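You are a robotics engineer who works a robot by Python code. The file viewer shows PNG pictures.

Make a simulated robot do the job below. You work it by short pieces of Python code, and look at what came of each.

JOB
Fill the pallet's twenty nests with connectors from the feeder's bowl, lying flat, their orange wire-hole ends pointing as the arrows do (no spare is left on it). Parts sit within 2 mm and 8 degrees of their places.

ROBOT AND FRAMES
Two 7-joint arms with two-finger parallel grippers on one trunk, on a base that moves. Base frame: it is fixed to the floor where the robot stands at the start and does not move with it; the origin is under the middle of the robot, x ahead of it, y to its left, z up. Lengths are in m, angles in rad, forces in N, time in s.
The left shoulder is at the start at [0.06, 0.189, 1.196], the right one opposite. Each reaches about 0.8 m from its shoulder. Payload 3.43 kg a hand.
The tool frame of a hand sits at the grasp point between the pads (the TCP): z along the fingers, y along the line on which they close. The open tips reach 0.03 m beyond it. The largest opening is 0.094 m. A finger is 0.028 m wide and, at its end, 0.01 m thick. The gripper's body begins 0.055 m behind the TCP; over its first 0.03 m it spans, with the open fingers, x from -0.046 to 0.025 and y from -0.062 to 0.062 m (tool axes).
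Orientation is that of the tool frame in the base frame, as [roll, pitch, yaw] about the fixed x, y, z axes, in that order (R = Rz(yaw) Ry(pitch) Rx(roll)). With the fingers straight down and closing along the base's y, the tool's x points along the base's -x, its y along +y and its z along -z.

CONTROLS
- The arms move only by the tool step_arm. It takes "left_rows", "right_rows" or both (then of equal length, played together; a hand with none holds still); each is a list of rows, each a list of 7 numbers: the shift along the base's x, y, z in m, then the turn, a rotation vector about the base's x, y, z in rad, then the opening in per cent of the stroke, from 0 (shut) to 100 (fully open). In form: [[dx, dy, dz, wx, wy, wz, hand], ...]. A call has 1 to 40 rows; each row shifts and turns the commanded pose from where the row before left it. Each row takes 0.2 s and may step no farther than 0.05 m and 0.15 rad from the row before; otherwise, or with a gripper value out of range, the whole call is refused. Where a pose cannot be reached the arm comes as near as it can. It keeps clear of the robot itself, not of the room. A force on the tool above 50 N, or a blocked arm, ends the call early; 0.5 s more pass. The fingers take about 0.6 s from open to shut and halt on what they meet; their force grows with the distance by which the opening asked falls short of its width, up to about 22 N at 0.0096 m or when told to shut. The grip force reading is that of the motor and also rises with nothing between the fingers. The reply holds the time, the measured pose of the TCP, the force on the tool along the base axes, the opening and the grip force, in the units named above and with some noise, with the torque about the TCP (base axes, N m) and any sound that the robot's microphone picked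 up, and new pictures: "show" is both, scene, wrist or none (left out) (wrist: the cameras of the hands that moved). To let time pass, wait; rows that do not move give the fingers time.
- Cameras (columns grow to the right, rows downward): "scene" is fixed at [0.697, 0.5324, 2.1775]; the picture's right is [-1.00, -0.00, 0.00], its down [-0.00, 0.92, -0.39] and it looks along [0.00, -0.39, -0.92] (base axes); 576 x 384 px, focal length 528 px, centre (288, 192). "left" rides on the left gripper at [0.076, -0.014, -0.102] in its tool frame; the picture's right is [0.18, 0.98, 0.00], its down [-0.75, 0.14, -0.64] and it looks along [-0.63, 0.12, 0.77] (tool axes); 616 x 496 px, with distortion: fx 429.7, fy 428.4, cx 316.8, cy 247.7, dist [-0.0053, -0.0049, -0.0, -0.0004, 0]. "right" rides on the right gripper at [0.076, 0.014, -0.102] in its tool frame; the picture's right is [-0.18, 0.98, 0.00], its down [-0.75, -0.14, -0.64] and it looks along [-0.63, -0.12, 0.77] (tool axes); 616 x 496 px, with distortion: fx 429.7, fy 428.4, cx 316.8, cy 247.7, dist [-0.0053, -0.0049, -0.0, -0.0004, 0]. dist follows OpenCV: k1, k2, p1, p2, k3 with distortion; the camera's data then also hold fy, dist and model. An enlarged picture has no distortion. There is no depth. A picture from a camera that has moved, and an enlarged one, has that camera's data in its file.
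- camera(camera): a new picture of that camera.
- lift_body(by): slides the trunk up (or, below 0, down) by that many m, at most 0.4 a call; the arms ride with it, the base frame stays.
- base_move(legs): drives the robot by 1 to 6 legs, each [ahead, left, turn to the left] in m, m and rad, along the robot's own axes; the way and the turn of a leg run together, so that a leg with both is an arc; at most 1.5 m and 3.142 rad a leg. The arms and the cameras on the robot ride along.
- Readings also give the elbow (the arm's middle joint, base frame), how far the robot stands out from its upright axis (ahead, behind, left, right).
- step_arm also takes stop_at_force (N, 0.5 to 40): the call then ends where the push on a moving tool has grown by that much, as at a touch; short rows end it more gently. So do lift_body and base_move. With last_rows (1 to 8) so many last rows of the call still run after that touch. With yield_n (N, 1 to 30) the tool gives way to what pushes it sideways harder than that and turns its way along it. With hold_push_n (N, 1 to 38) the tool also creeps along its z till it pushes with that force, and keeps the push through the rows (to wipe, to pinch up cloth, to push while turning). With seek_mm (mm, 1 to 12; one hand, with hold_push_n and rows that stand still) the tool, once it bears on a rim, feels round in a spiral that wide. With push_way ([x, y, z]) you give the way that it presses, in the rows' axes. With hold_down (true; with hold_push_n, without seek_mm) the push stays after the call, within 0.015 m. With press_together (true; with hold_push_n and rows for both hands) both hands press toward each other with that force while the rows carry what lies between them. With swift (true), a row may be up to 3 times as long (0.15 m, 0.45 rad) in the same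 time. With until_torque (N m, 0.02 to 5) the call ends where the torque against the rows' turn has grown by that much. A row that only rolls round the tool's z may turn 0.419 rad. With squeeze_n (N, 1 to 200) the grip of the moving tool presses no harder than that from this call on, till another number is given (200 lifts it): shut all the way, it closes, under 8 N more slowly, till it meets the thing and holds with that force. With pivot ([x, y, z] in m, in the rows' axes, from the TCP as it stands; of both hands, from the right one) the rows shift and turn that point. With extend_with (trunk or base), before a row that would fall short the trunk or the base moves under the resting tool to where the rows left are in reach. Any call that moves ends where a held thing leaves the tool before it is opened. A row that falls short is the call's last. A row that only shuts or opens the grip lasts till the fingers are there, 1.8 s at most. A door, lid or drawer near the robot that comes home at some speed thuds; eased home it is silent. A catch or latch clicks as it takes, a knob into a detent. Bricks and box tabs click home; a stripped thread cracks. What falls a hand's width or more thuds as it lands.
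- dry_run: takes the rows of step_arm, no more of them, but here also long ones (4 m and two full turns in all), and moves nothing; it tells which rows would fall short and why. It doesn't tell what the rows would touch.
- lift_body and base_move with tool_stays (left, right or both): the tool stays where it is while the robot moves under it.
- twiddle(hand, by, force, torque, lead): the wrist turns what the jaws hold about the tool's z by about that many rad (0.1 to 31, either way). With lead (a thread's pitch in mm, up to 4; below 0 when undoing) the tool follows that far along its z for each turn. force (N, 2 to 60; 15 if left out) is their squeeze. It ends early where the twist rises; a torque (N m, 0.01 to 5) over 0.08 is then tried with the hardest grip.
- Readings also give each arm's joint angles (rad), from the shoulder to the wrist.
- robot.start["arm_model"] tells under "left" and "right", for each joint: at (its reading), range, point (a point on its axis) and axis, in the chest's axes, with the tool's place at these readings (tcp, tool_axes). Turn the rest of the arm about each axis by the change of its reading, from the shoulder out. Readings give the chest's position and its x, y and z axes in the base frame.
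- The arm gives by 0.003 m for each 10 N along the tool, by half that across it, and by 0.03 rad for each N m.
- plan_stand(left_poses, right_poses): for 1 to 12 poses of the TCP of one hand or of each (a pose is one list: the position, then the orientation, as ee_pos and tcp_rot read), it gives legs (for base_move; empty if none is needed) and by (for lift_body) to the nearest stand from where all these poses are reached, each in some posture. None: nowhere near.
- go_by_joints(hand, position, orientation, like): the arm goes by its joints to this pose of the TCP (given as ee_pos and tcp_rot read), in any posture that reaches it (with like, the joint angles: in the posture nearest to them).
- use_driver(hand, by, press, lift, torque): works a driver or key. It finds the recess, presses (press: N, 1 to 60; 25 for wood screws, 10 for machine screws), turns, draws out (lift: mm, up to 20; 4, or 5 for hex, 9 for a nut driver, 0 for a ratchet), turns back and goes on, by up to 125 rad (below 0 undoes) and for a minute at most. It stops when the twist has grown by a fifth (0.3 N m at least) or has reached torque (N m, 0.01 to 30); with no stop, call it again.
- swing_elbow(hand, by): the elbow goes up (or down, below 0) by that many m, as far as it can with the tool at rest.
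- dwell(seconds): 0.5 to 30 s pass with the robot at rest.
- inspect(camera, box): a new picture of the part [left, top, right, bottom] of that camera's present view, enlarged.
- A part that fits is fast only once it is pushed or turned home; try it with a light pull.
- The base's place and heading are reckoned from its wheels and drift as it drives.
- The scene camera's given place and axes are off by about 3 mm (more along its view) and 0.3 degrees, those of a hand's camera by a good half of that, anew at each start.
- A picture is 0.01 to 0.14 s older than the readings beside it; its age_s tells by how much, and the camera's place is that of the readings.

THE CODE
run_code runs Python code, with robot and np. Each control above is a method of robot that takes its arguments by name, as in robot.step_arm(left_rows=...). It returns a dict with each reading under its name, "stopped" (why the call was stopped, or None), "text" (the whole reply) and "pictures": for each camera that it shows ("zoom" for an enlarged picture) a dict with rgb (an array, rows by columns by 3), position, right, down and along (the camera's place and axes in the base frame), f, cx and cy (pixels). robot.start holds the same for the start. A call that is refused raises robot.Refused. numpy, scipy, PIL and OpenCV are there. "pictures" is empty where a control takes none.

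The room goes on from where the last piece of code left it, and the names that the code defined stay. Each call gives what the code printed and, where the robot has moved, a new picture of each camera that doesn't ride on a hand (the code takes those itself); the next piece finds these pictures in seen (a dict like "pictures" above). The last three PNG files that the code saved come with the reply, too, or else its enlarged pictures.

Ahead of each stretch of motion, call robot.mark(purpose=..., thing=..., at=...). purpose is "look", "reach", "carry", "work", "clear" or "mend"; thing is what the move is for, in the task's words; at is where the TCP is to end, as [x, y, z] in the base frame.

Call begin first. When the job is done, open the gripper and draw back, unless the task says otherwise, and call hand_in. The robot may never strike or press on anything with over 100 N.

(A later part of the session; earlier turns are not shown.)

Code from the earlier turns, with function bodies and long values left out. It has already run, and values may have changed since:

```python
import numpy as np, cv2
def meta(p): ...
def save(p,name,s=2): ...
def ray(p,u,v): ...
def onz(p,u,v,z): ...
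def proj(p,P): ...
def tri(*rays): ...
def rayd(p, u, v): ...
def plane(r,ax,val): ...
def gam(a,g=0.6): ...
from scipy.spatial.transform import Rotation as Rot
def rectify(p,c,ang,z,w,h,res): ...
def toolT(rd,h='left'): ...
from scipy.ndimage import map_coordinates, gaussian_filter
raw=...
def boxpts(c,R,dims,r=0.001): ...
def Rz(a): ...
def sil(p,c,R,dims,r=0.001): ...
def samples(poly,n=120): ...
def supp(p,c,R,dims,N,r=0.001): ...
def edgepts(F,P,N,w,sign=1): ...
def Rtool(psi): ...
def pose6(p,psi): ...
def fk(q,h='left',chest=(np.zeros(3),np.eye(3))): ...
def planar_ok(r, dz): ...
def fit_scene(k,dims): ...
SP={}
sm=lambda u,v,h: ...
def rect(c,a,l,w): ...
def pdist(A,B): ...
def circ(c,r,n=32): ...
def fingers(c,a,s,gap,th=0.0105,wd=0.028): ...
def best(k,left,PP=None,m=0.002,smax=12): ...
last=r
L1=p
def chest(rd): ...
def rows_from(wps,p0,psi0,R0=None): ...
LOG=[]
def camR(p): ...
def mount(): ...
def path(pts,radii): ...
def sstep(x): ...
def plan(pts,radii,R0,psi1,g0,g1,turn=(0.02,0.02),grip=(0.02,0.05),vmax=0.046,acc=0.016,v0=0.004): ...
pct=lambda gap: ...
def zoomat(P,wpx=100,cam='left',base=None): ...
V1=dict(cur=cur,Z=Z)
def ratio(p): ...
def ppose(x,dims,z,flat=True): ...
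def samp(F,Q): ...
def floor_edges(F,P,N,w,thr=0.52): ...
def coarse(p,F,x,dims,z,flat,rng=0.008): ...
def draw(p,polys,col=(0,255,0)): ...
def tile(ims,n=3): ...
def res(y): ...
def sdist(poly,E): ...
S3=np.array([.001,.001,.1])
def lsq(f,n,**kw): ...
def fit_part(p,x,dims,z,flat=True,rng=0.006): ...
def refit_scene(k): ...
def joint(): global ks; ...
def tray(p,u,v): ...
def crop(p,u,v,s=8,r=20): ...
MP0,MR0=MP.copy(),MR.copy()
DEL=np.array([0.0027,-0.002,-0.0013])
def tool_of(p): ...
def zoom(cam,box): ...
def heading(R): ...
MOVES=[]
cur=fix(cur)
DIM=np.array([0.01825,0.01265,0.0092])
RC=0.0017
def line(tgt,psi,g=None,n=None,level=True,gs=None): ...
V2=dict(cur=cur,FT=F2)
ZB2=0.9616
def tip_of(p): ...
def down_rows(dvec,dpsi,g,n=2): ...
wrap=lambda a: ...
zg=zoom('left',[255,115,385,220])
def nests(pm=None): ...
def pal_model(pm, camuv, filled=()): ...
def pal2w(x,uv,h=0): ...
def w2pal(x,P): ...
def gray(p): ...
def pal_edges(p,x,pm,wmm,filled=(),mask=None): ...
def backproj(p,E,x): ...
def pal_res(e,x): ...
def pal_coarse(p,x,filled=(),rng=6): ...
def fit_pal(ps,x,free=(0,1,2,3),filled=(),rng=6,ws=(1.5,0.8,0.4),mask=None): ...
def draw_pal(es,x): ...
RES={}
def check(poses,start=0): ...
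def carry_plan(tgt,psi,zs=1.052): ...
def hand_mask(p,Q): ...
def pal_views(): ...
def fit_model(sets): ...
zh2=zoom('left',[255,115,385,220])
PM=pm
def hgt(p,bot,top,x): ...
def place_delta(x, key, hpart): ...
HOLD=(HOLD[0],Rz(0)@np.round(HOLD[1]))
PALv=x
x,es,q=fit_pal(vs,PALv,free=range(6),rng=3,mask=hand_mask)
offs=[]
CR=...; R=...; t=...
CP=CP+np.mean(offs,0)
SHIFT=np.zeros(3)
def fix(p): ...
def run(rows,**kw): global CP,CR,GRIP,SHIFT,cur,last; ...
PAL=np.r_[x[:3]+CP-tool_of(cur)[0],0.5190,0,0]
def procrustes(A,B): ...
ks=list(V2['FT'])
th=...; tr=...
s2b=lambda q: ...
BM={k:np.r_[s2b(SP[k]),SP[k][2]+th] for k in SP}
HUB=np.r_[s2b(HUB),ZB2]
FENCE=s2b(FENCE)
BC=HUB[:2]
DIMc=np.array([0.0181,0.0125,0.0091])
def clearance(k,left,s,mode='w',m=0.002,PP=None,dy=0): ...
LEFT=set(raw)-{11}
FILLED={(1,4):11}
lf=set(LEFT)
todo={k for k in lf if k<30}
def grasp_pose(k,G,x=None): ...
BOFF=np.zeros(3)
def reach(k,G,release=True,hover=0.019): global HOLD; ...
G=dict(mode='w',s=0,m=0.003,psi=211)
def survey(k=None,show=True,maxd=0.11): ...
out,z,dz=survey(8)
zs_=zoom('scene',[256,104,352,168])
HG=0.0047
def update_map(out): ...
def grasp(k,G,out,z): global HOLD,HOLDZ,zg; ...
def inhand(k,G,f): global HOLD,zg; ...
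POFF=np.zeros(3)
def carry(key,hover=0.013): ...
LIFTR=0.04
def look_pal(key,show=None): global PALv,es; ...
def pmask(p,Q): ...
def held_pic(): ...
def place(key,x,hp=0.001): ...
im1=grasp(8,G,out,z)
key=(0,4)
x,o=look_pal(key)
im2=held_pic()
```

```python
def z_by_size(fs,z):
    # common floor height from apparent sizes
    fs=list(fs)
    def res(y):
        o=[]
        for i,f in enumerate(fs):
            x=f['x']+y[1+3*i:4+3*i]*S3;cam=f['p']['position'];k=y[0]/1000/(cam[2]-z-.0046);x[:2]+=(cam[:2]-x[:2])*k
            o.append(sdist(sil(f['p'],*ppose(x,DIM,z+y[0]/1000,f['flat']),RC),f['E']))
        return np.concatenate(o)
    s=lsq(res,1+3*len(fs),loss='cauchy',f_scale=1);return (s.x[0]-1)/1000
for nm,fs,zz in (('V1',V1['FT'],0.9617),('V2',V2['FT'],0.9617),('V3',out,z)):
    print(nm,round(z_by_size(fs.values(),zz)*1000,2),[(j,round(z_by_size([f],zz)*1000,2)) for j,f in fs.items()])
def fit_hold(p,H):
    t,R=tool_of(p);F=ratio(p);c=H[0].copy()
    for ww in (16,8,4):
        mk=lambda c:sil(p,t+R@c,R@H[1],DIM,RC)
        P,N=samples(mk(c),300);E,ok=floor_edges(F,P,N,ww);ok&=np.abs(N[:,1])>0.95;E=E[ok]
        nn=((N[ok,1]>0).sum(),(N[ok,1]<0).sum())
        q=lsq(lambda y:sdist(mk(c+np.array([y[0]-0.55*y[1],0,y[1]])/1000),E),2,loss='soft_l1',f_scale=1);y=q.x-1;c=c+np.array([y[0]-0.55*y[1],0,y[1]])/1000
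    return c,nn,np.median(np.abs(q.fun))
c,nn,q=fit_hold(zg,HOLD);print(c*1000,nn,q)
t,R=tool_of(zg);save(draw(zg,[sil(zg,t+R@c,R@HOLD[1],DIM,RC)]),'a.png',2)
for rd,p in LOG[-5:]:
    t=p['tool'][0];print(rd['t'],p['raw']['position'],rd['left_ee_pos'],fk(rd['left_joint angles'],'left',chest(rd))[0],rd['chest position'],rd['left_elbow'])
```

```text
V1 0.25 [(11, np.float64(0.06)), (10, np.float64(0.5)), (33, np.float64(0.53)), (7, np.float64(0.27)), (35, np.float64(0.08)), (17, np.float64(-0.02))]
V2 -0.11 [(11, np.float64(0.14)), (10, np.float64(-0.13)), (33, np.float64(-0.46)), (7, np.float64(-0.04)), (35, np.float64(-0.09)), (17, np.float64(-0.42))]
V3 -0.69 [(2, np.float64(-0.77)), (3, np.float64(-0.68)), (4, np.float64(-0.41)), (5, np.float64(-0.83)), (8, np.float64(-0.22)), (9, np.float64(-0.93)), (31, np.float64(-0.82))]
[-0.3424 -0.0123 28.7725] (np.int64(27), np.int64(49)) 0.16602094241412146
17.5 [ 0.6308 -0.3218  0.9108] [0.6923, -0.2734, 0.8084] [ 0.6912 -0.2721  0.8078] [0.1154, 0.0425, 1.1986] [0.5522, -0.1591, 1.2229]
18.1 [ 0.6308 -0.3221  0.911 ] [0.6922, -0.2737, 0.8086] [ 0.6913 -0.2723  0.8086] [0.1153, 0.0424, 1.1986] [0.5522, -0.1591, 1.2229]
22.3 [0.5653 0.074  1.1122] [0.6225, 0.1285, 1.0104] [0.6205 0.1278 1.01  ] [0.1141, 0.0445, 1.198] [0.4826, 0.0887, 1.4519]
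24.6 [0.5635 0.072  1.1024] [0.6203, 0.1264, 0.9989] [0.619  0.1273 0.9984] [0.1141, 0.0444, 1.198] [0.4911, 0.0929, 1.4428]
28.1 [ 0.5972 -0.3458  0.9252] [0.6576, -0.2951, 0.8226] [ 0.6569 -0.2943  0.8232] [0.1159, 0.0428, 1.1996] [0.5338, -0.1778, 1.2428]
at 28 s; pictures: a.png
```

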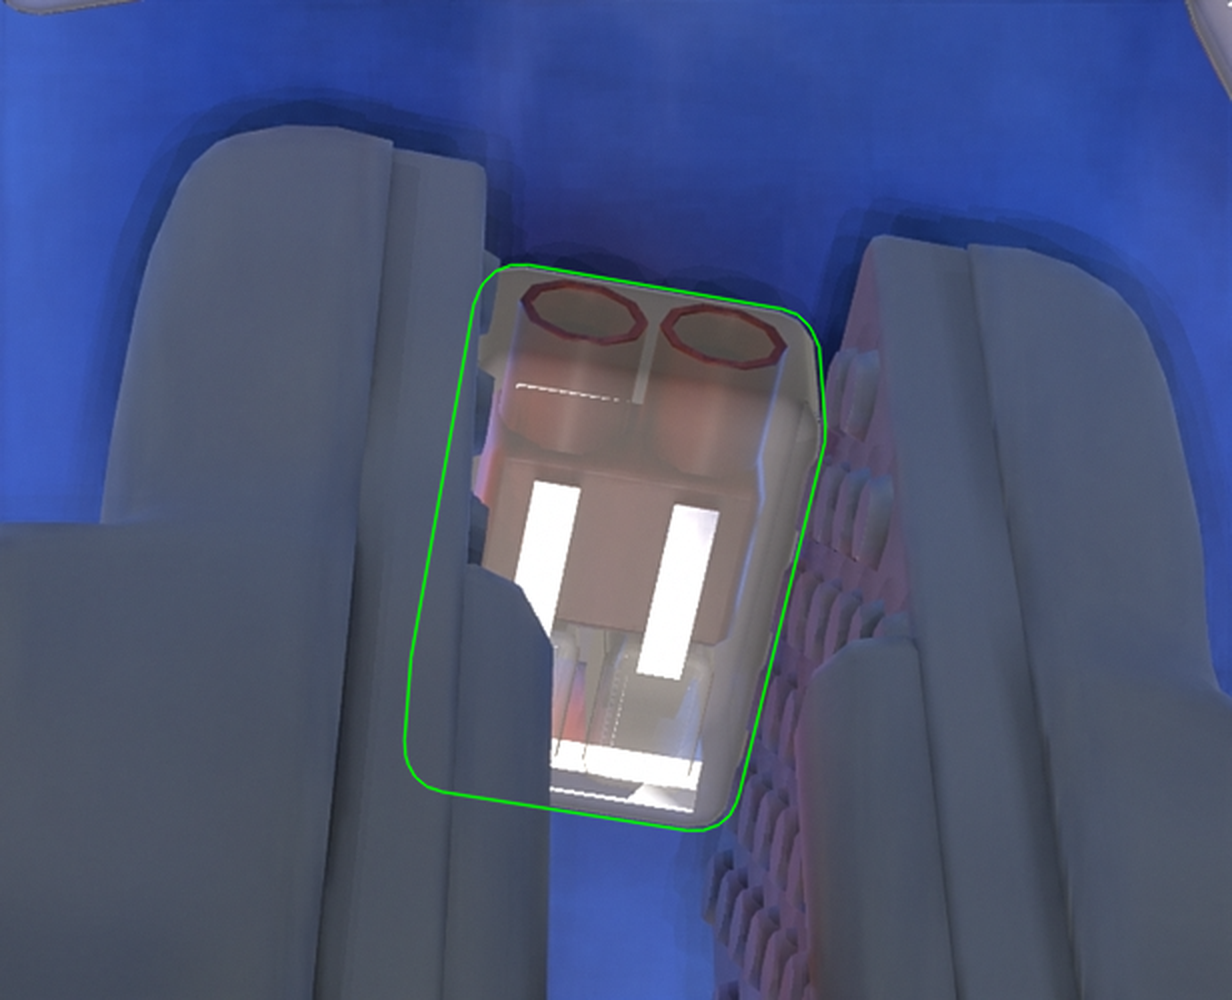

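```python
HOLD=(np.array([-0.0012,0,0.0302]),HOLD[1])
def rescale(out,z,dz):
    for f in out.values():
        cam=f['p']['position'];f['x']=f['x'].copy();f['x'][:2]+=(cam[:2]-f['x'][:2])*dz/(cam[2]-z-.0046);f['z']=z+dz
def scale_dz(out,ref,z):
    ks=[j for j in out if j in ref]
    if len(ks)<2: return None,0,0
    A=np.array([ref[j][:2] for j in ks]);B=np.array([out[j]['x'][:2] for j in ks])
    a,b=A-A.mean(0),B-B.mean(0);th_,_=procrustes(A,B);ar=a@Rz(th_)[:2,:2].T;sc=(ar*b).sum()/(a*a).sum()
    return (cur['position'][2]-z-0.005)*(1-1/sc),np.sqrt((a*a).sum()),np.abs(sc*ar-b).max()
def see_parts(k,z,ref,maxd=0.125,skip=None):
    t,R=tool_of(cur);out={}
    for j in LEFT:
        if j==skip: continue
        x0=ref.get(j,BM[j]);c,Rp,D=ppose(x0,DIM,z,j<30)
        if np.linalg.norm(c[:2]-t[:2])>maxd or (c-cur['position'])@cur['along']<0.06: continue
        P,N=samples(sil(cur,c,Rp,D,RC),40)
        vis=(P[:,0]>2)&(P[:,0]<614)&(P[:,1]>2)&(P[:,1]<494)&~hand_mask(cur,P)
        if j!=k and vis.mean()<0.8: continue
        try: f=fit_part(zoomat(c,110),x0,DIM,z,j<30,0.004)
        except Exception as ex_: print('fit failed',j,ex_);continue
        if j==k or (f['n']>80 and f['rms']<0.13): out[j]=f
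    return out
def survey(k):
    z=ZB2+SHIFT[2]/2;out=see_parts(k,z,BM)
    d1=z_by_size(out.values(),z);d2,base,res=scale_dz(out,BM,z)
    w2=0 if d2 is None else 1/((0.0003*0.13/base)**2+0.0002**2);w1=1/0.0004**2;w0=1/0.0012**2
    dz=(d1*w1+(d2 or 0)*w2)/(w0+w1+w2);rescale(out,z,dz)
    print('survey',list(out),'dz size %.2f scale %s -> %.2f'%(d1*1000,None if d2 is None else round(d2*1000,2),dz*1000),'res %.2f'%(res*1000),'floor %.1f'%((z+dz)*1000),'| part',k,((out[k]['x']-BM[k])*[1000,1000,57.3]).round(1),out[k]['n'],round(out[k]['rms'],3))
    return out,z+dz
def grasp(k,G,out,z):
    global HOLD,zg
    f=out[k];assert f['n']>40 and f['rms']<0.15
    update_map(out)
    cl=clearance(k,LEFT,G['s'],G['mode'],(last['left_finger_gap']-(DIMc[1] if G['mode']=='w' else DIMc[0]))/2,dy=G.get('dy',0))
    c,psi=grasp_pose(k,G,f['x']);d=np.r_[c,z+G.get('h',HG)]-tip_of(cur);dpsi=wrap(psi-heading(tool_of(cur)[1]));print('clearance',round(cl[0]*1000,1),cl[1],'delta',(d*1000).round(1),round(np.degrees(dpsi),1))
    assert cl[0]>G.get('mincl',0.001)
    assert np.linalg.norm(d[:2])<0.005 and abs(dpsi)<0.2
    w=DIMc[1] if G['mode']=='w' else DIMc[0]
    r=run(down_rows(d,dpsi,GRIP,3)+[[0,0,0,0,0,0,pct(w-G.get('sq',0.0042))]],stop_at_force=5)
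    assert not r['stopped'] and abs(r['left_finger_gap']-(w-0.0008))<0.001, 'grip'
    LEFT.discard(k);return inhand(k,G,out,z)
def inhand(k,G,out,z):
    global HOLD,zg
    f=out[k];ref={j:o['x'] for j,o in out.items() if j!=k};o2=see_parts(None,z,ref)
    d2,base,res=scale_dz(o2,ref,z);d1=z_by_size(o2.values(),z) if o2 else None
    w2=0 if d2 is None else 1/((0.00006*0.13/base)**2+0.0002**2+res**2);w1=0 if d1 is None else 1/0.0005**2;w0=1/0.0005**2
    dz=((d1 or 0)*w1+(d2 or 0)*w2)/(w0+w1+w2);z=z+dz
    t,R=tool_of(cur)
    a=heading(R);a=a+np.round(wrap(f['x'][2]-a)/(np.pi/2))*np.pi/2
    tp=tip_of(cur);ex=np.array([np.cos(heading(R)),np.sin(heading(R))]);s0=(f['x'][:2]-tp[:2])@ex
    zg=zoomat(np.r_[tp[:2]+s0*ex,z+.0046],130);F=ratio(zg);s=s0
    for ww in (30,14,6):
        pose=lambda s:ppose(np.r_[tp[:2]+s*ex,a],DIM,z)
        P,N=samples(sil(zg,*pose(s),RC),240);E,ok=floor_edges(F,P,N,ww);ok&=np.abs(N[:,1])>0.9;E=E[ok]
        q=lsq(lambda y:sdist(sil(zg,*pose(s+y[0]/1000),RC),E),1,loss='soft_l1',f_scale=2);s=s+(q.x[0]-1)/1000
    c,Rp,_=pose(s);HOLD=(R.T@(c-t),np.round(R.T@Rp))
    print('in hand',(HOLD[0]*1000).round(2),list(o2),'dz size',d1 and round(d1*1000,2),'scale',d2 and round(d2*1000,2),'res %.2f'%(res*1000),'moved %.2f'%((s-s0)*1000),'n',len(E),'med %.1f px'%np.median(np.abs(q.fun)))
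    assert len(E)>10 and abs(s-s0)<0.002
    return draw(zg,[sil(zg,c,Rp,DIM,RC)])
o=place(key,x);im=held_pic();save(im,'a.png',1.5)
```

```text
!!! off the plan stopped in row 3 (left hand): the force on the tool changed by as much as was asked; the commanded pose now lies on the row's line, as far along as the tool got [ 0.0009 -0.0015  0.0015]
t 29.5 tcp [ 657.5 -293.3  809.8] e [ 0.9 -1.5  1.5] psi 209.7 dpsi 0.0 tilt [-3.  3.] F [0.3, 0.1, -0.7] gap 0.0119 gf 9.0 cz 1.1996
["stopped in row 3 (left hand): the force on the tool changed by as much as was asked; the commanded pose now lies on the row's line, as far along as the tool got"]
pallet [ 0.4  0.1 -0.2  1.1 -2.1 -0.2] (194, 0.004) part off nest [ 0.46 -0.53  2.88]
Traceback (most recent call last):
  File "code37", line 62, in <module>
    o=place(key,x);im=held_pic();save(im,'a.png',1.5)
  File "code35", line 68, in place
    x,o=look_pal(key);assert not r['stopped'] and o[2]<2.0 and np.abs(o[:2]).max()<1.3
                             ^^^^^^^^^^^^^^^^^^^^^^^^^^^^^^^^^^^^^^^^^^^^^^^^^^^^^^^^^
AssertionError
at 30 s; pictures: scene, 128_zoom.png, 129_zoom.png, 130_zoom.png
```

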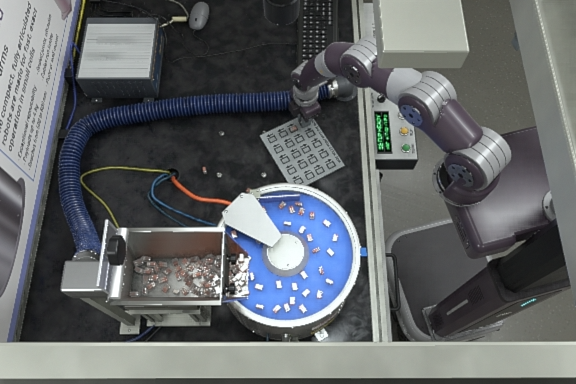

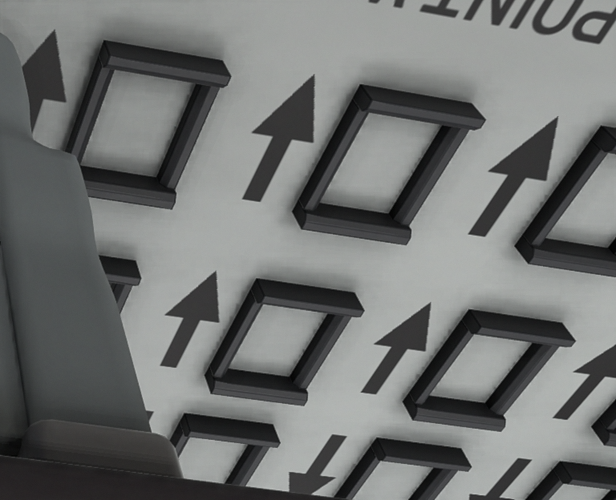

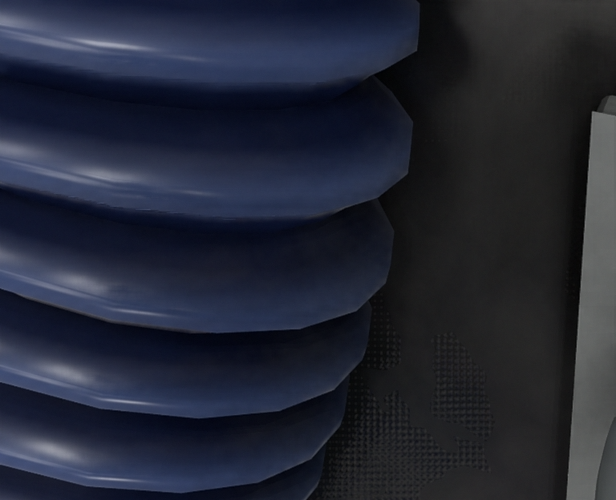

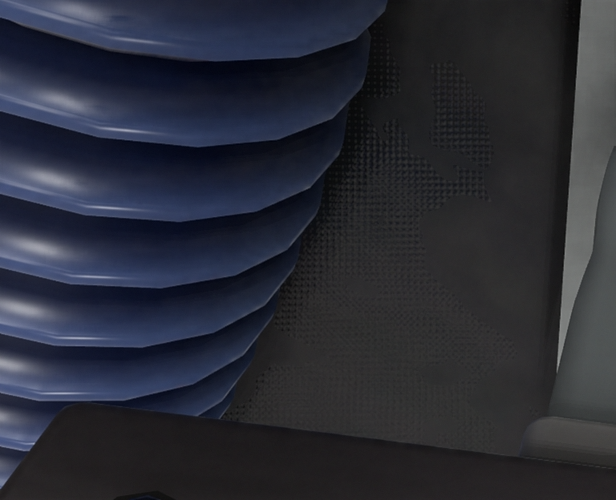

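```python
print(last['left_ft_torque'],last['left_joint angles'])
im=held_pic();t,R=tool_of(cur);zh=zoomat(t+R@HOLD[0],130)
a=draw(dict(rgb=gam(zh['rgb'],.7)),[proj(zh,pal2w(PALv,nests()[key]+np.array([[i*PM['il'],j*PM['iw']] for i,j in((1,1),(-1,1),(-1,-1),(1,-1))]),h)) for h in (0,)],(255,255,0))
save(np.hstack([im,a]),'a.png',1.5)
save(zoom('scene',[280,100,322,128]),'b.png',1.5)
```

```text
[0.0, -0.01, 0.02] [0.541, 1.215, 0.283, 1.105, 0.003, 0.541, 1.274]
at 30 s; pictures: a.png, b.png
```

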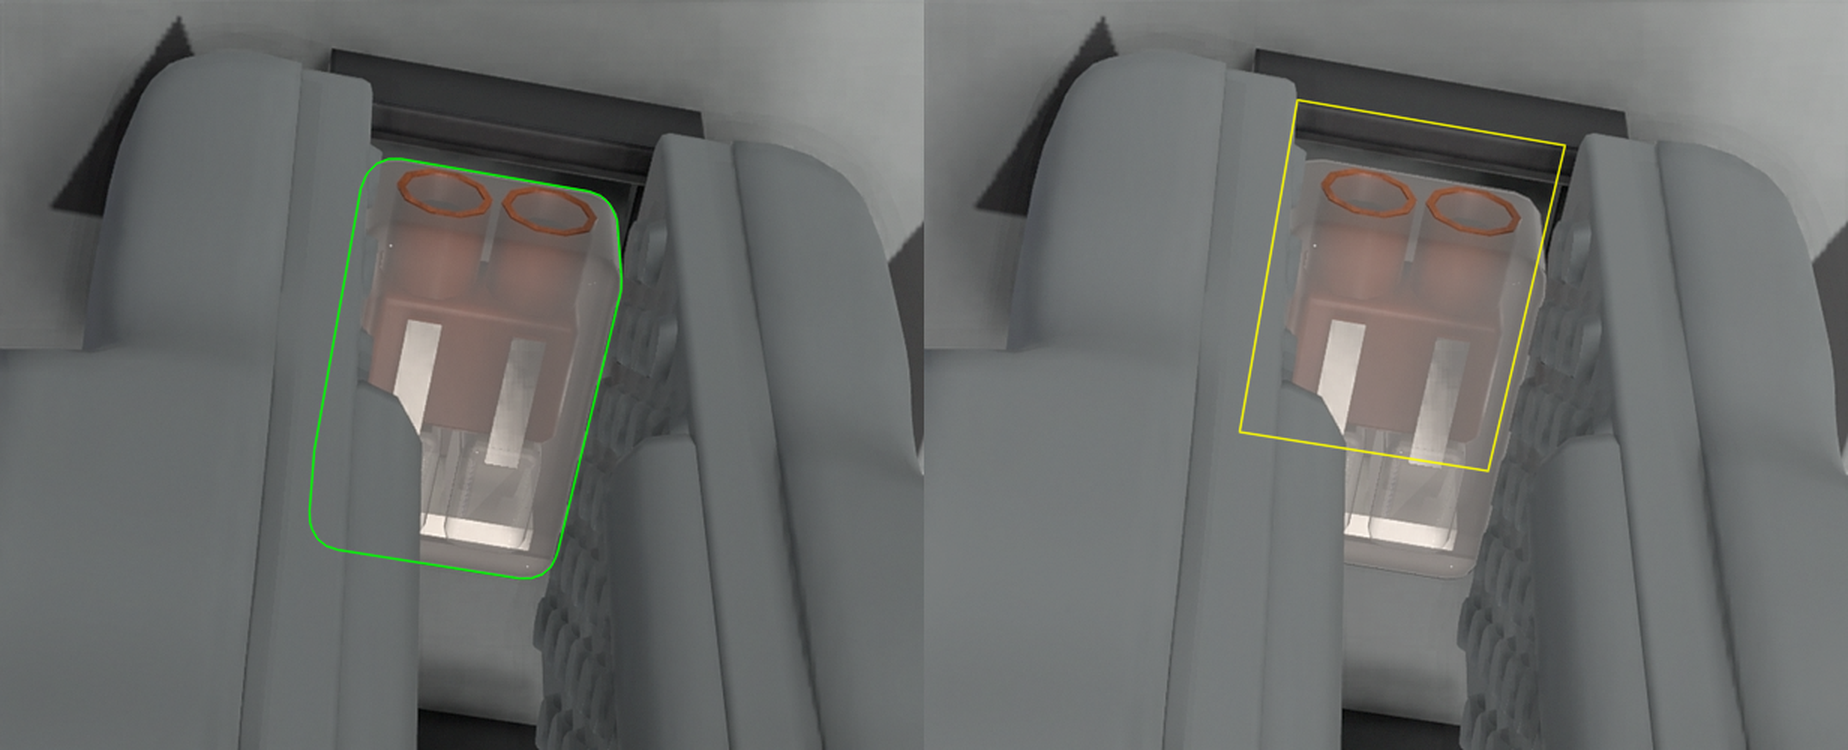

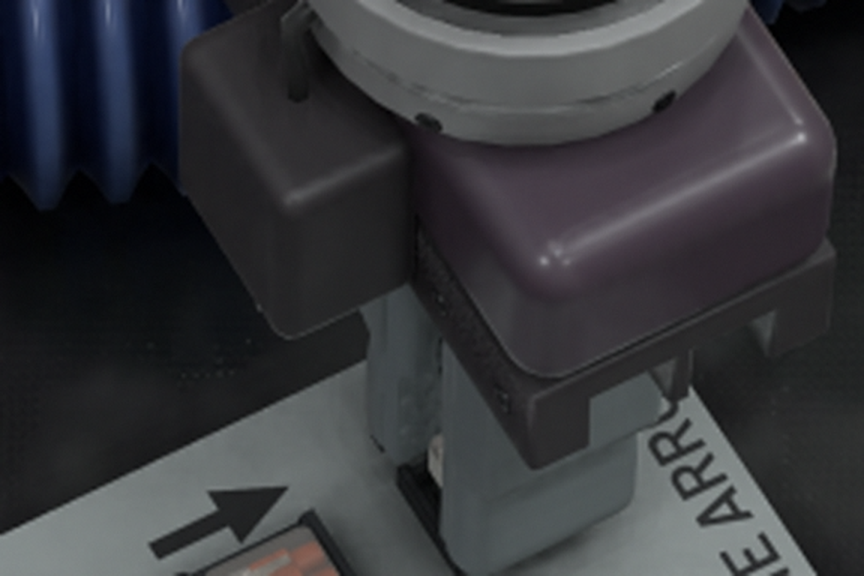

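```python
dd=Rz(PALv[3])@np.array([-0.00045,0.0007,0])
robot.mark(purpose='carry',thing='connector to its nest in the pallet',at=(CP+dd-[0,0,0.002]).tolist())
r=run([[float(dd[0]),float(dd[1]),0,0,0,0,GRIP],[0,0,-0.002,0,0,0,GRIP]],stop_at_force=5)
x,o=look_pal(key);save(held_pic(),'a.png',1.5);print(last['left_ft_torque'])
```

```text
t 30.3 tcp [ 656.7 -292.9  807.8] e [-0.4  0.1  1.7] psi 210.2 dpsi 0.54 tilt [-5.  3.] F [1.3, 2.0, 2.6] gap 0.0119 gf 8.7 cz 1.1997
pallet [ 0.  -0.2  0.2  1.8 -3.   0. ] (193, 0.009) part off nest [0.42 0.32 2.17]
[0.06, -0.01, -0.05]
at 30 s; pictures: scene, a.png
```

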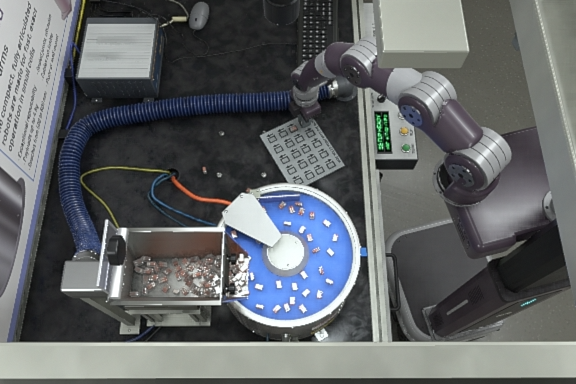

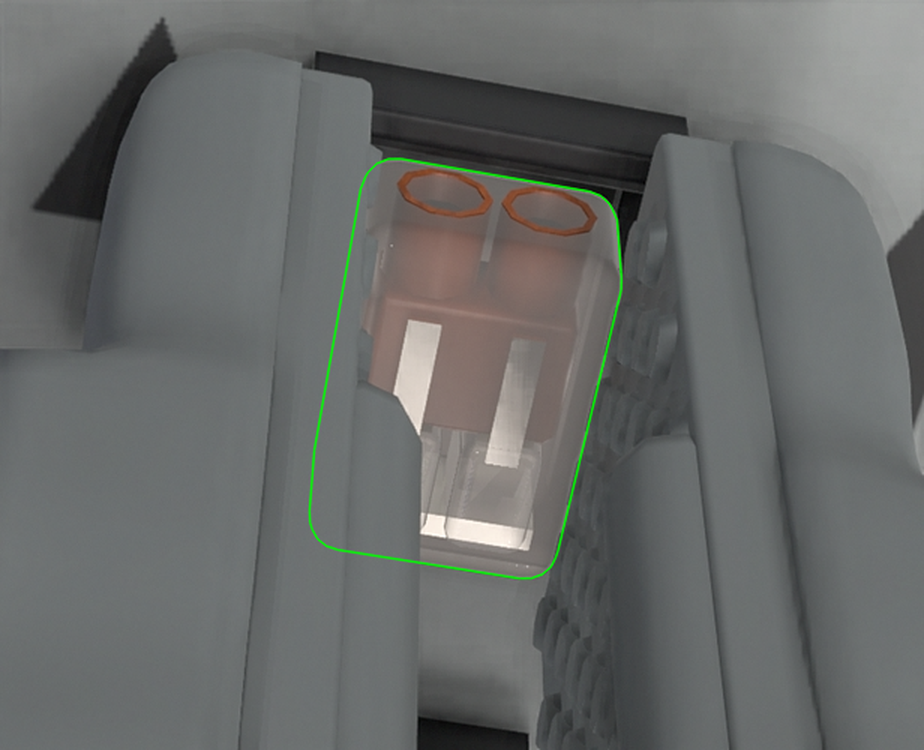

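```python
dd=Rz(PALv[3])@np.array([0.0009,-0.0001,0])
r=run([[float(dd[0]),float(dd[1]),0,0,0,0,GRIP],[0,0,-0.0005,0,0,0,GRIP]],stop_at_force=5)
x,o=look_pal(key);save(held_pic(),'a.png',1.5);print(last['left_ft_torque'],'tips',w2pal(x,tip_of(cur)))
```

```text
t 30.9 tcp [ 657.5 -292.5  807.3] e [-1.2 -0.4  2.2] psi 210.2 dpsi 0.53 tilt [-5.  4.] F [0.5, 1.3, 3.6] gap 0.0119 gf 8.3 cz 1.1997
pallet [ 0.7  0.3  0.2  1.8 -3.3 -0.2] (191, 0.007) part off nest [0.5  0.19 2.1 ]
[0.07, 0.0, -0.01] tips [-55.672  -79.8164   6.8986]
at 31 s; pictures: scene, a.png
```

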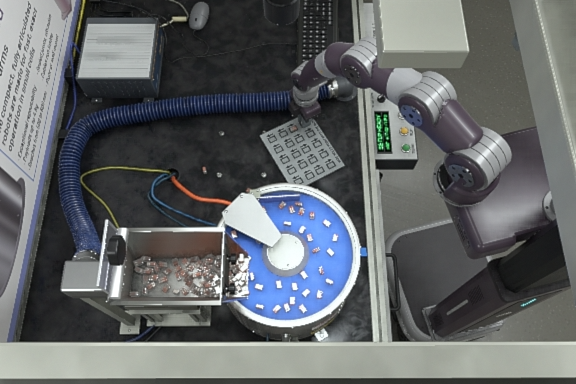

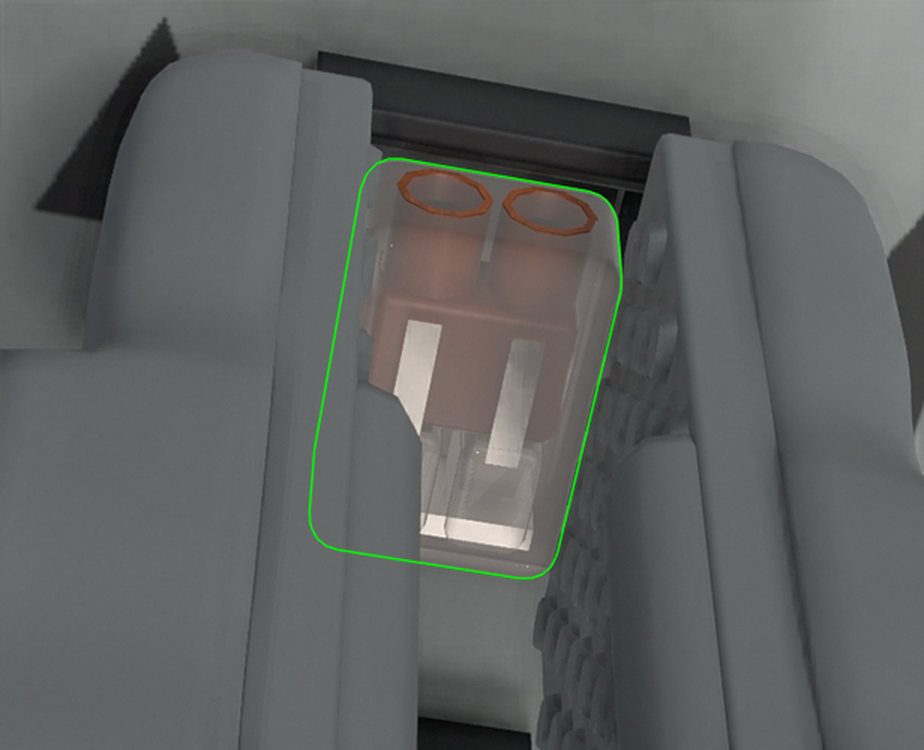

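```python
def nest_lines(p,x,key):
    c=nests()[key];L=[]
    for (l,w,h) in ((9.5,6.7,0),(11.8,9.1,0),(11.8,9.1,.0047)):
        L.append(proj(p,pal2w(x,c+np.array([[i*l,j*w] for i,j in((1,1),(-1,1),(-1,-1),(1,-1))]),h)))
    return L
t,R=tool_of(cur);P=pal2w(PALv,nests()[key]+[-7,0],0.003)
zz=zoomat(P,70);a=gam(zz['rgb'],.55);big=dict(zz,rgb=cv2.resize(a,None,fx=2,fy=2,interpolation=cv2.INTER_CUBIC),f=zz['f']*2,cx=zz['cx']*2,cy=zz['cy']*2)
save(big['rgb'],'a.png',1)
b=draw(big,nest_lines(big,PALv,key),(255,255,0));big['rgb']=b;b=draw(big,[sil(big,t+R@HOLD[0],R@HOLD[1],DIM,RC)]);save(b,'b.png',1)
save(np.hstack([gam(zoom('scene',[288,110,308,124])['rgb'],.7),gam(zoomat(pal2w(PALv,nests()[key]+[16,0],0.003),70)['rgb'][:384],.6)]),'c.png',1.5)
print(last['left_ee_pos'],LOG[7][0]['left_ee_pos'],LOG[7][0]['t'])
```

```text
[0.6585, -0.292, 0.8104] [0.6923, -0.2734, 0.8084] 17.5
at 31 s; pictures: a.png, b.png, c.png
```

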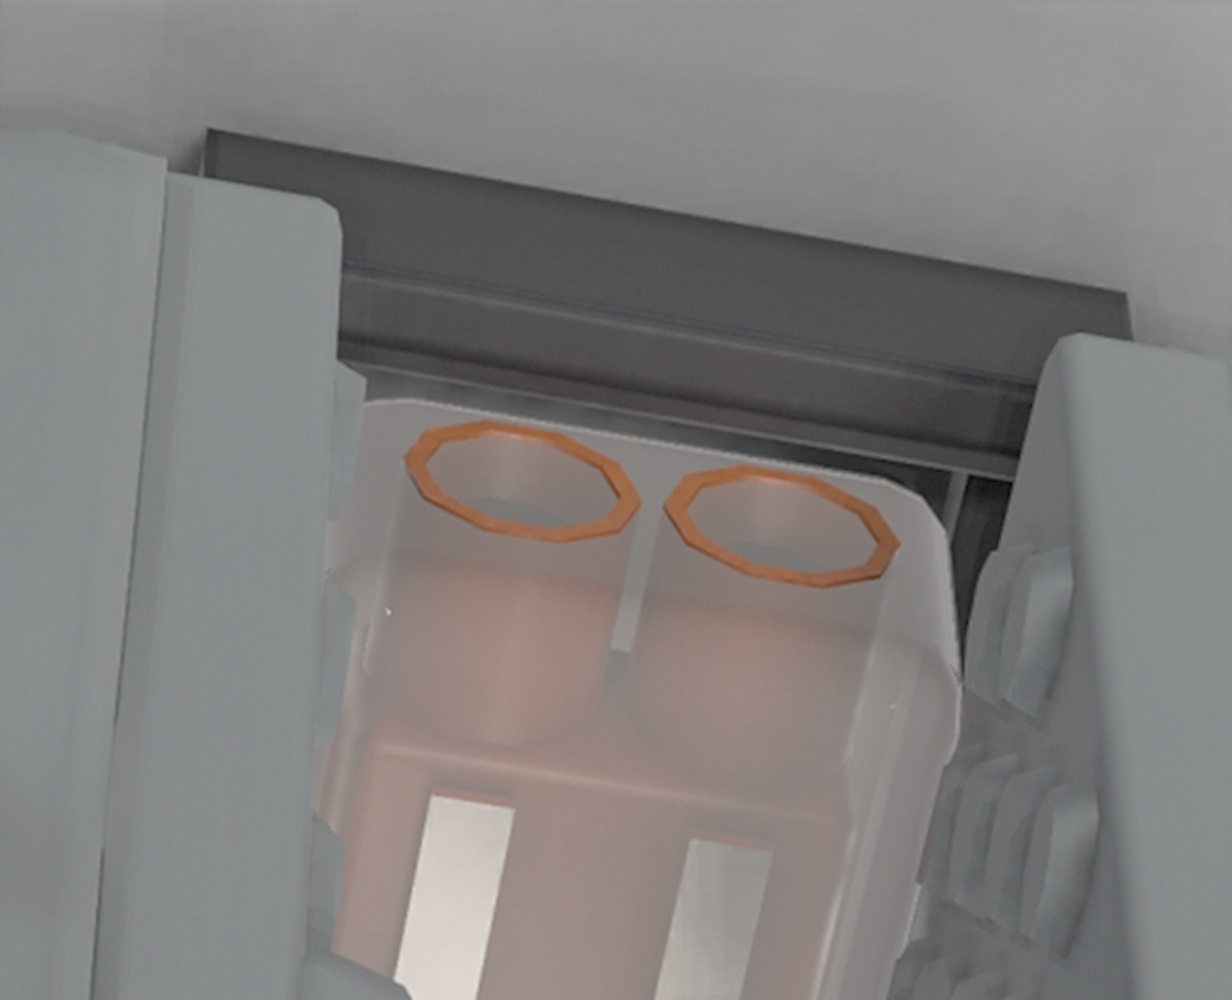

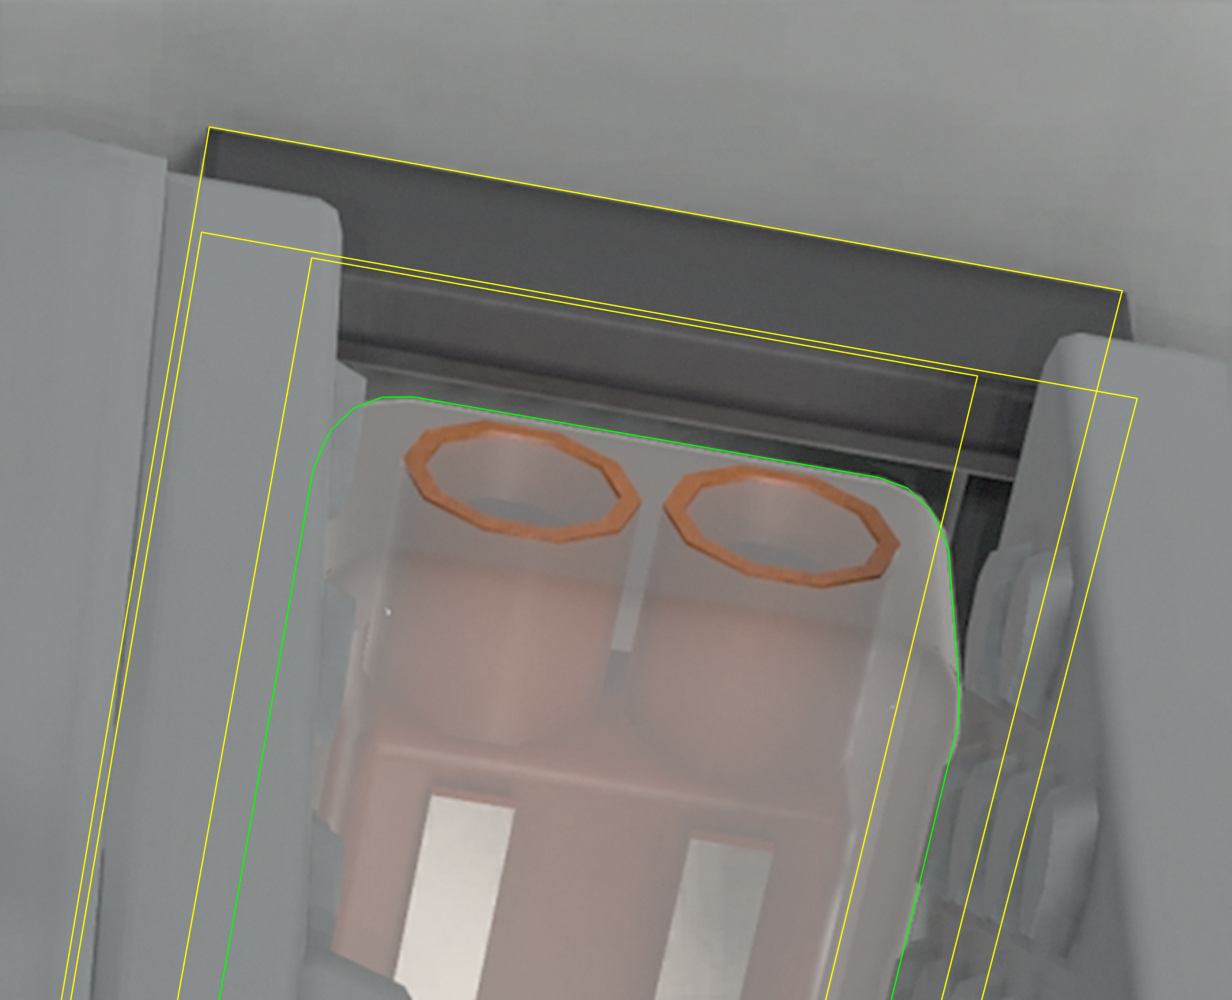

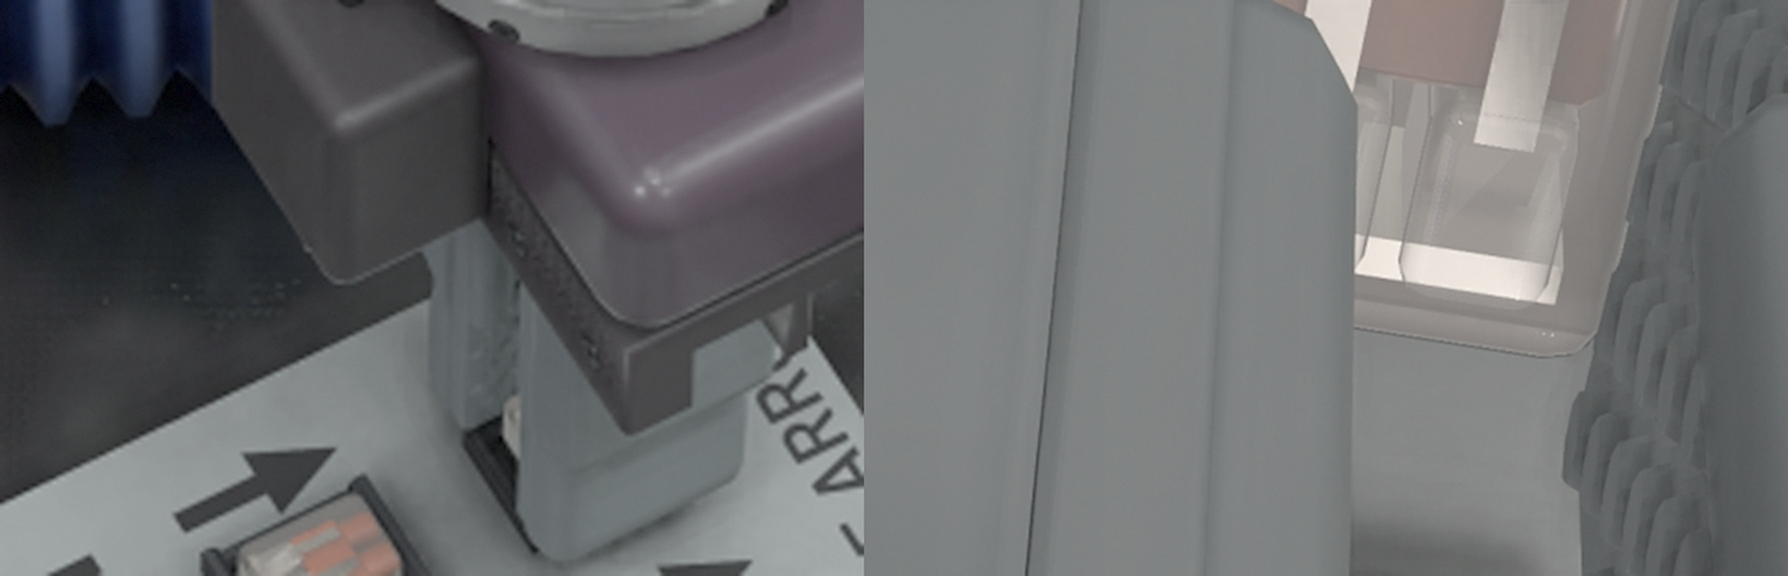

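```python
print([(i,rd['t']) for i,(rd,p) in enumerate(LOG)])
def undist(rd,s=3):
    global SHIFT
    p=rd['pictures']['left'];K=np.array([[p['f'],0,p['cx']-.5],[0,p['fy'],p['cy']-.5],[0,0,1]])
    K2=np.array([[p['f']*s,0,p['cx']*s-.5],[0,p['f']*s,p['cy']*s-.5],[0,0,1]])
    m1_,m2_=cv2.initUndistortRectifyMap(K,p['dist'],None,K2,(616*s,496*s),cv2.CV_32FC1)
    sv=SHIFT;SHIFT=np.zeros(3);q=fix(p);SHIFT=sv
    q.update(rgb=cv2.remap(p['rgb'],m1_,m2_,cv2.INTER_CUBIC),f=p['f']*s,cx=p['cx']*s,cy=p['cy']*s);q.pop('fy');return q
sv=cur
for i,ks in ((2,(11,10,33,7,35,17)),(3,(11,10,33,35)),(4,(10,33,8,35,7)),(9,(2,3,4,5,8,9,31,32,10)),(10,(2,3,4,5,9,31,32,10))):
    rd=LOG[i][0];p=undist(rd);cur=p;ref={k:np.r_[s2b(SP[k]),BM[k][2]] for k in ks}
    o={k:fit_part(p,ref[k],DIM,ZB2,k<30,0.004) for k in ks};o={k:f for k,f in o.items() if f['n']>70}
    d2,base,res=scale_dz(o,ref,ZB2)
    print(i,rd['t'],list(o),'tip over nominal floor %.2f'%((tip_of(p)[2]-ZB2)*1000),'dz scale %.2f res %.2f'%(d2*1000,res*1000),'size %.2f'%(z_by_size(o.values(),ZB2)*1000),'read z',rd['left_ee_pos'][2])
cur=sv
print(RES['mp'][0],PAL)
```

```text
[(0, 0.0), (1, 3.8), (2, 8.7), (3, 9.8), (4, 11.2), (5, 15.7), (6, 16.7), (7, 17.5), (8, 18.1), (9, 22.3), (10, 24.6), (11, 28.1), (12, 29.5), (13, 30.3), (14, 30.9)]
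2 8.7 [11, 10, 33, 7, 35, 17] tip over nominal floor 54.14 dz scale -0.14 res 0.33 size 3.00 read z 1.0464
3 9.8 [11, 10, 33, 35] tip over nominal floor 16.87 dz scale -0.72 res 0.23 size 2.28 read z 1.0096
4 11.2 [10, 33] tip over nominal floor 4.61 dz scale 0.96 res 0.00 size 2.13 read z 0.997
9 22.3 [2, 3, 4, 5, 9, 31, 32, 10] tip over nominal floor 16.84 dz scale -0.47 res 0.46 size 0.70 read z 1.0104
10 24.6 [2, 3, 4, 5, 9, 31, 32, 10] tip over nominal floor 6.87 dz scale 0.81 res 0.50 size 1.53 read z 0.9989
[ 0.6584 -0.1966  0.7783  0.5085  0.      0.    ] [ 0.6653 -0.1958  0.7721  0.519   0.      0.    ]
at 31 s; pictures: none, as the robot has not moved
```

```python
zh3=zoom('left',[255,115,385,220]);print(zh3['f'],zh2['f'],zh3['cx'],zh2['cx'],zh3['cy'],zh2['cy'])
def feat(a):
    g=np.log(gaussian_filter(a.astype(np.float32),(1,1,0))+8);g=g[...,2]*1.0
    return (g-gaussian_filter(g,5)).astype(np.float32)
A,B=feat(zh2['rgb']),feat(zh3['rgb'])
pts_={'ringL':(273,138,36,20),'ringR':(344,150,36,20),'stripLtop':(260,228,18,12),'stripRtop':(331,238,18,12),'stripRbot':(313,317,18,12),'bar':(318,368,20,14)}
D=[]
for k,(u,v,w,h) in pts_.items():
    T=A[v-h:v+h,u-w:u+w];S=B[v-h-25:v+h+25,u-w-25:u+w+25];c=cv2.matchTemplate(S,T,cv2.TM_CCOEFF_NORMED);j,i=np.unravel_index(c.argmax(),c.shape)
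    dx=i-25+.5*(c[j,i-1]-c[j,i+1])/(c[j,i-1]-2*c[j,i]+c[j,i+1]);dy=j-25+.5*(c[j-1,i]-c[j+1,i])/(c[j-1,i]-2*c[j,i]+c[j+1,i]);print(k,round(dx,2),round(dy,2),round(c.max(),2))
t,R=tool_of(zh3)
for nm,dv in (('x-1',[-.001,0,0]),('z+1',[0,0,.001])):
    print(nm,[(proj(zh3,t+R@(np.array(q)+dv))-proj(zh3,t+R@np.array(q))).round(2) for q in ([.009,.0026,.03],[-.0075,.004,.027])])
save(gam(np.hstack([zh2['rgb'],zh3['rgb']]),.7),'a.png',1.5)
```

```text
2035.0 2035.0 292.5 292.5 631.2 631.2
ringL -1.09 9.2 0.94
ringR -1.54 9.25 0.92
stripLtop -1.23 9.25 0.99
stripRtop -1.7 9.79 0.94
stripRbot -1.78 8.75 0.97
bar -1.79 8.63 0.95
x-1 [array([-2.81, 12.68]), array([-2.56, 11.09])]
z+1 [array([-0.27, -6.46]), array([-0.13, -7.21])]
at 31 s; pictures: a.png
```

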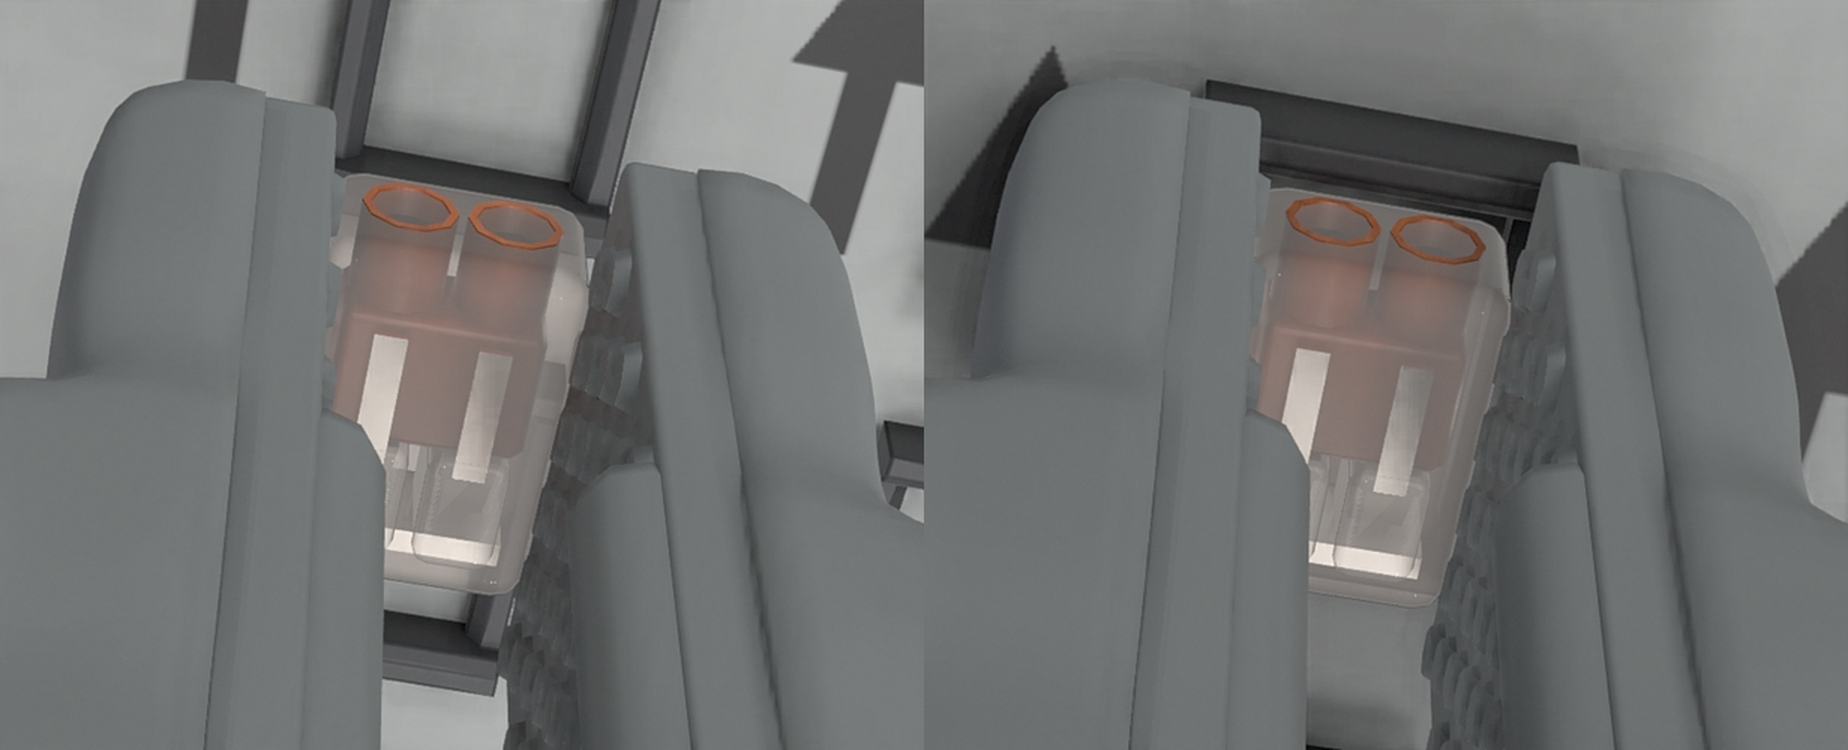

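```python
HOLD=(np.array([0.0003,0,0.0277]),HOLD[1])
dd=Rz(PALv[3])@np.array([0.0009,0,0])
r=run([[float(dd[0]),float(dd[1]),0,0,0,0,GRIP],[0,0,-0.0002,0,0,0,GRIP]],stop_at_force=7)
x,o=look_pal(key);save(held_pic(),'a.png',1.5);print(last['left_ft_torque'],'tips',w2pal(x,tip_of(cur)),last['left_joint angles'])
```

```text
t 32.5 tcp [ 658.3 -292.1  807.1] e [-1.5  0.5  0.6] psi 210.1 dpsi 0.41 tilt [-6.  3.] F [-0.2, -0.3, 1.3] gap 0.0119 gf 9.3 cz 1.1996
pallet [ 0.7  0.1 -0.3 -0.  -2.1  1.2] (190, 0.006) part off nest [0.07 0.17 3.42]
[-0.01, 0.04, -0.02] tips [-54.6085 -79.8143   5.7218] [0.545, 1.222, 0.283, 1.101, 0.005, 0.539, 1.278]
at 32 s; pictures: scene, a.png
```

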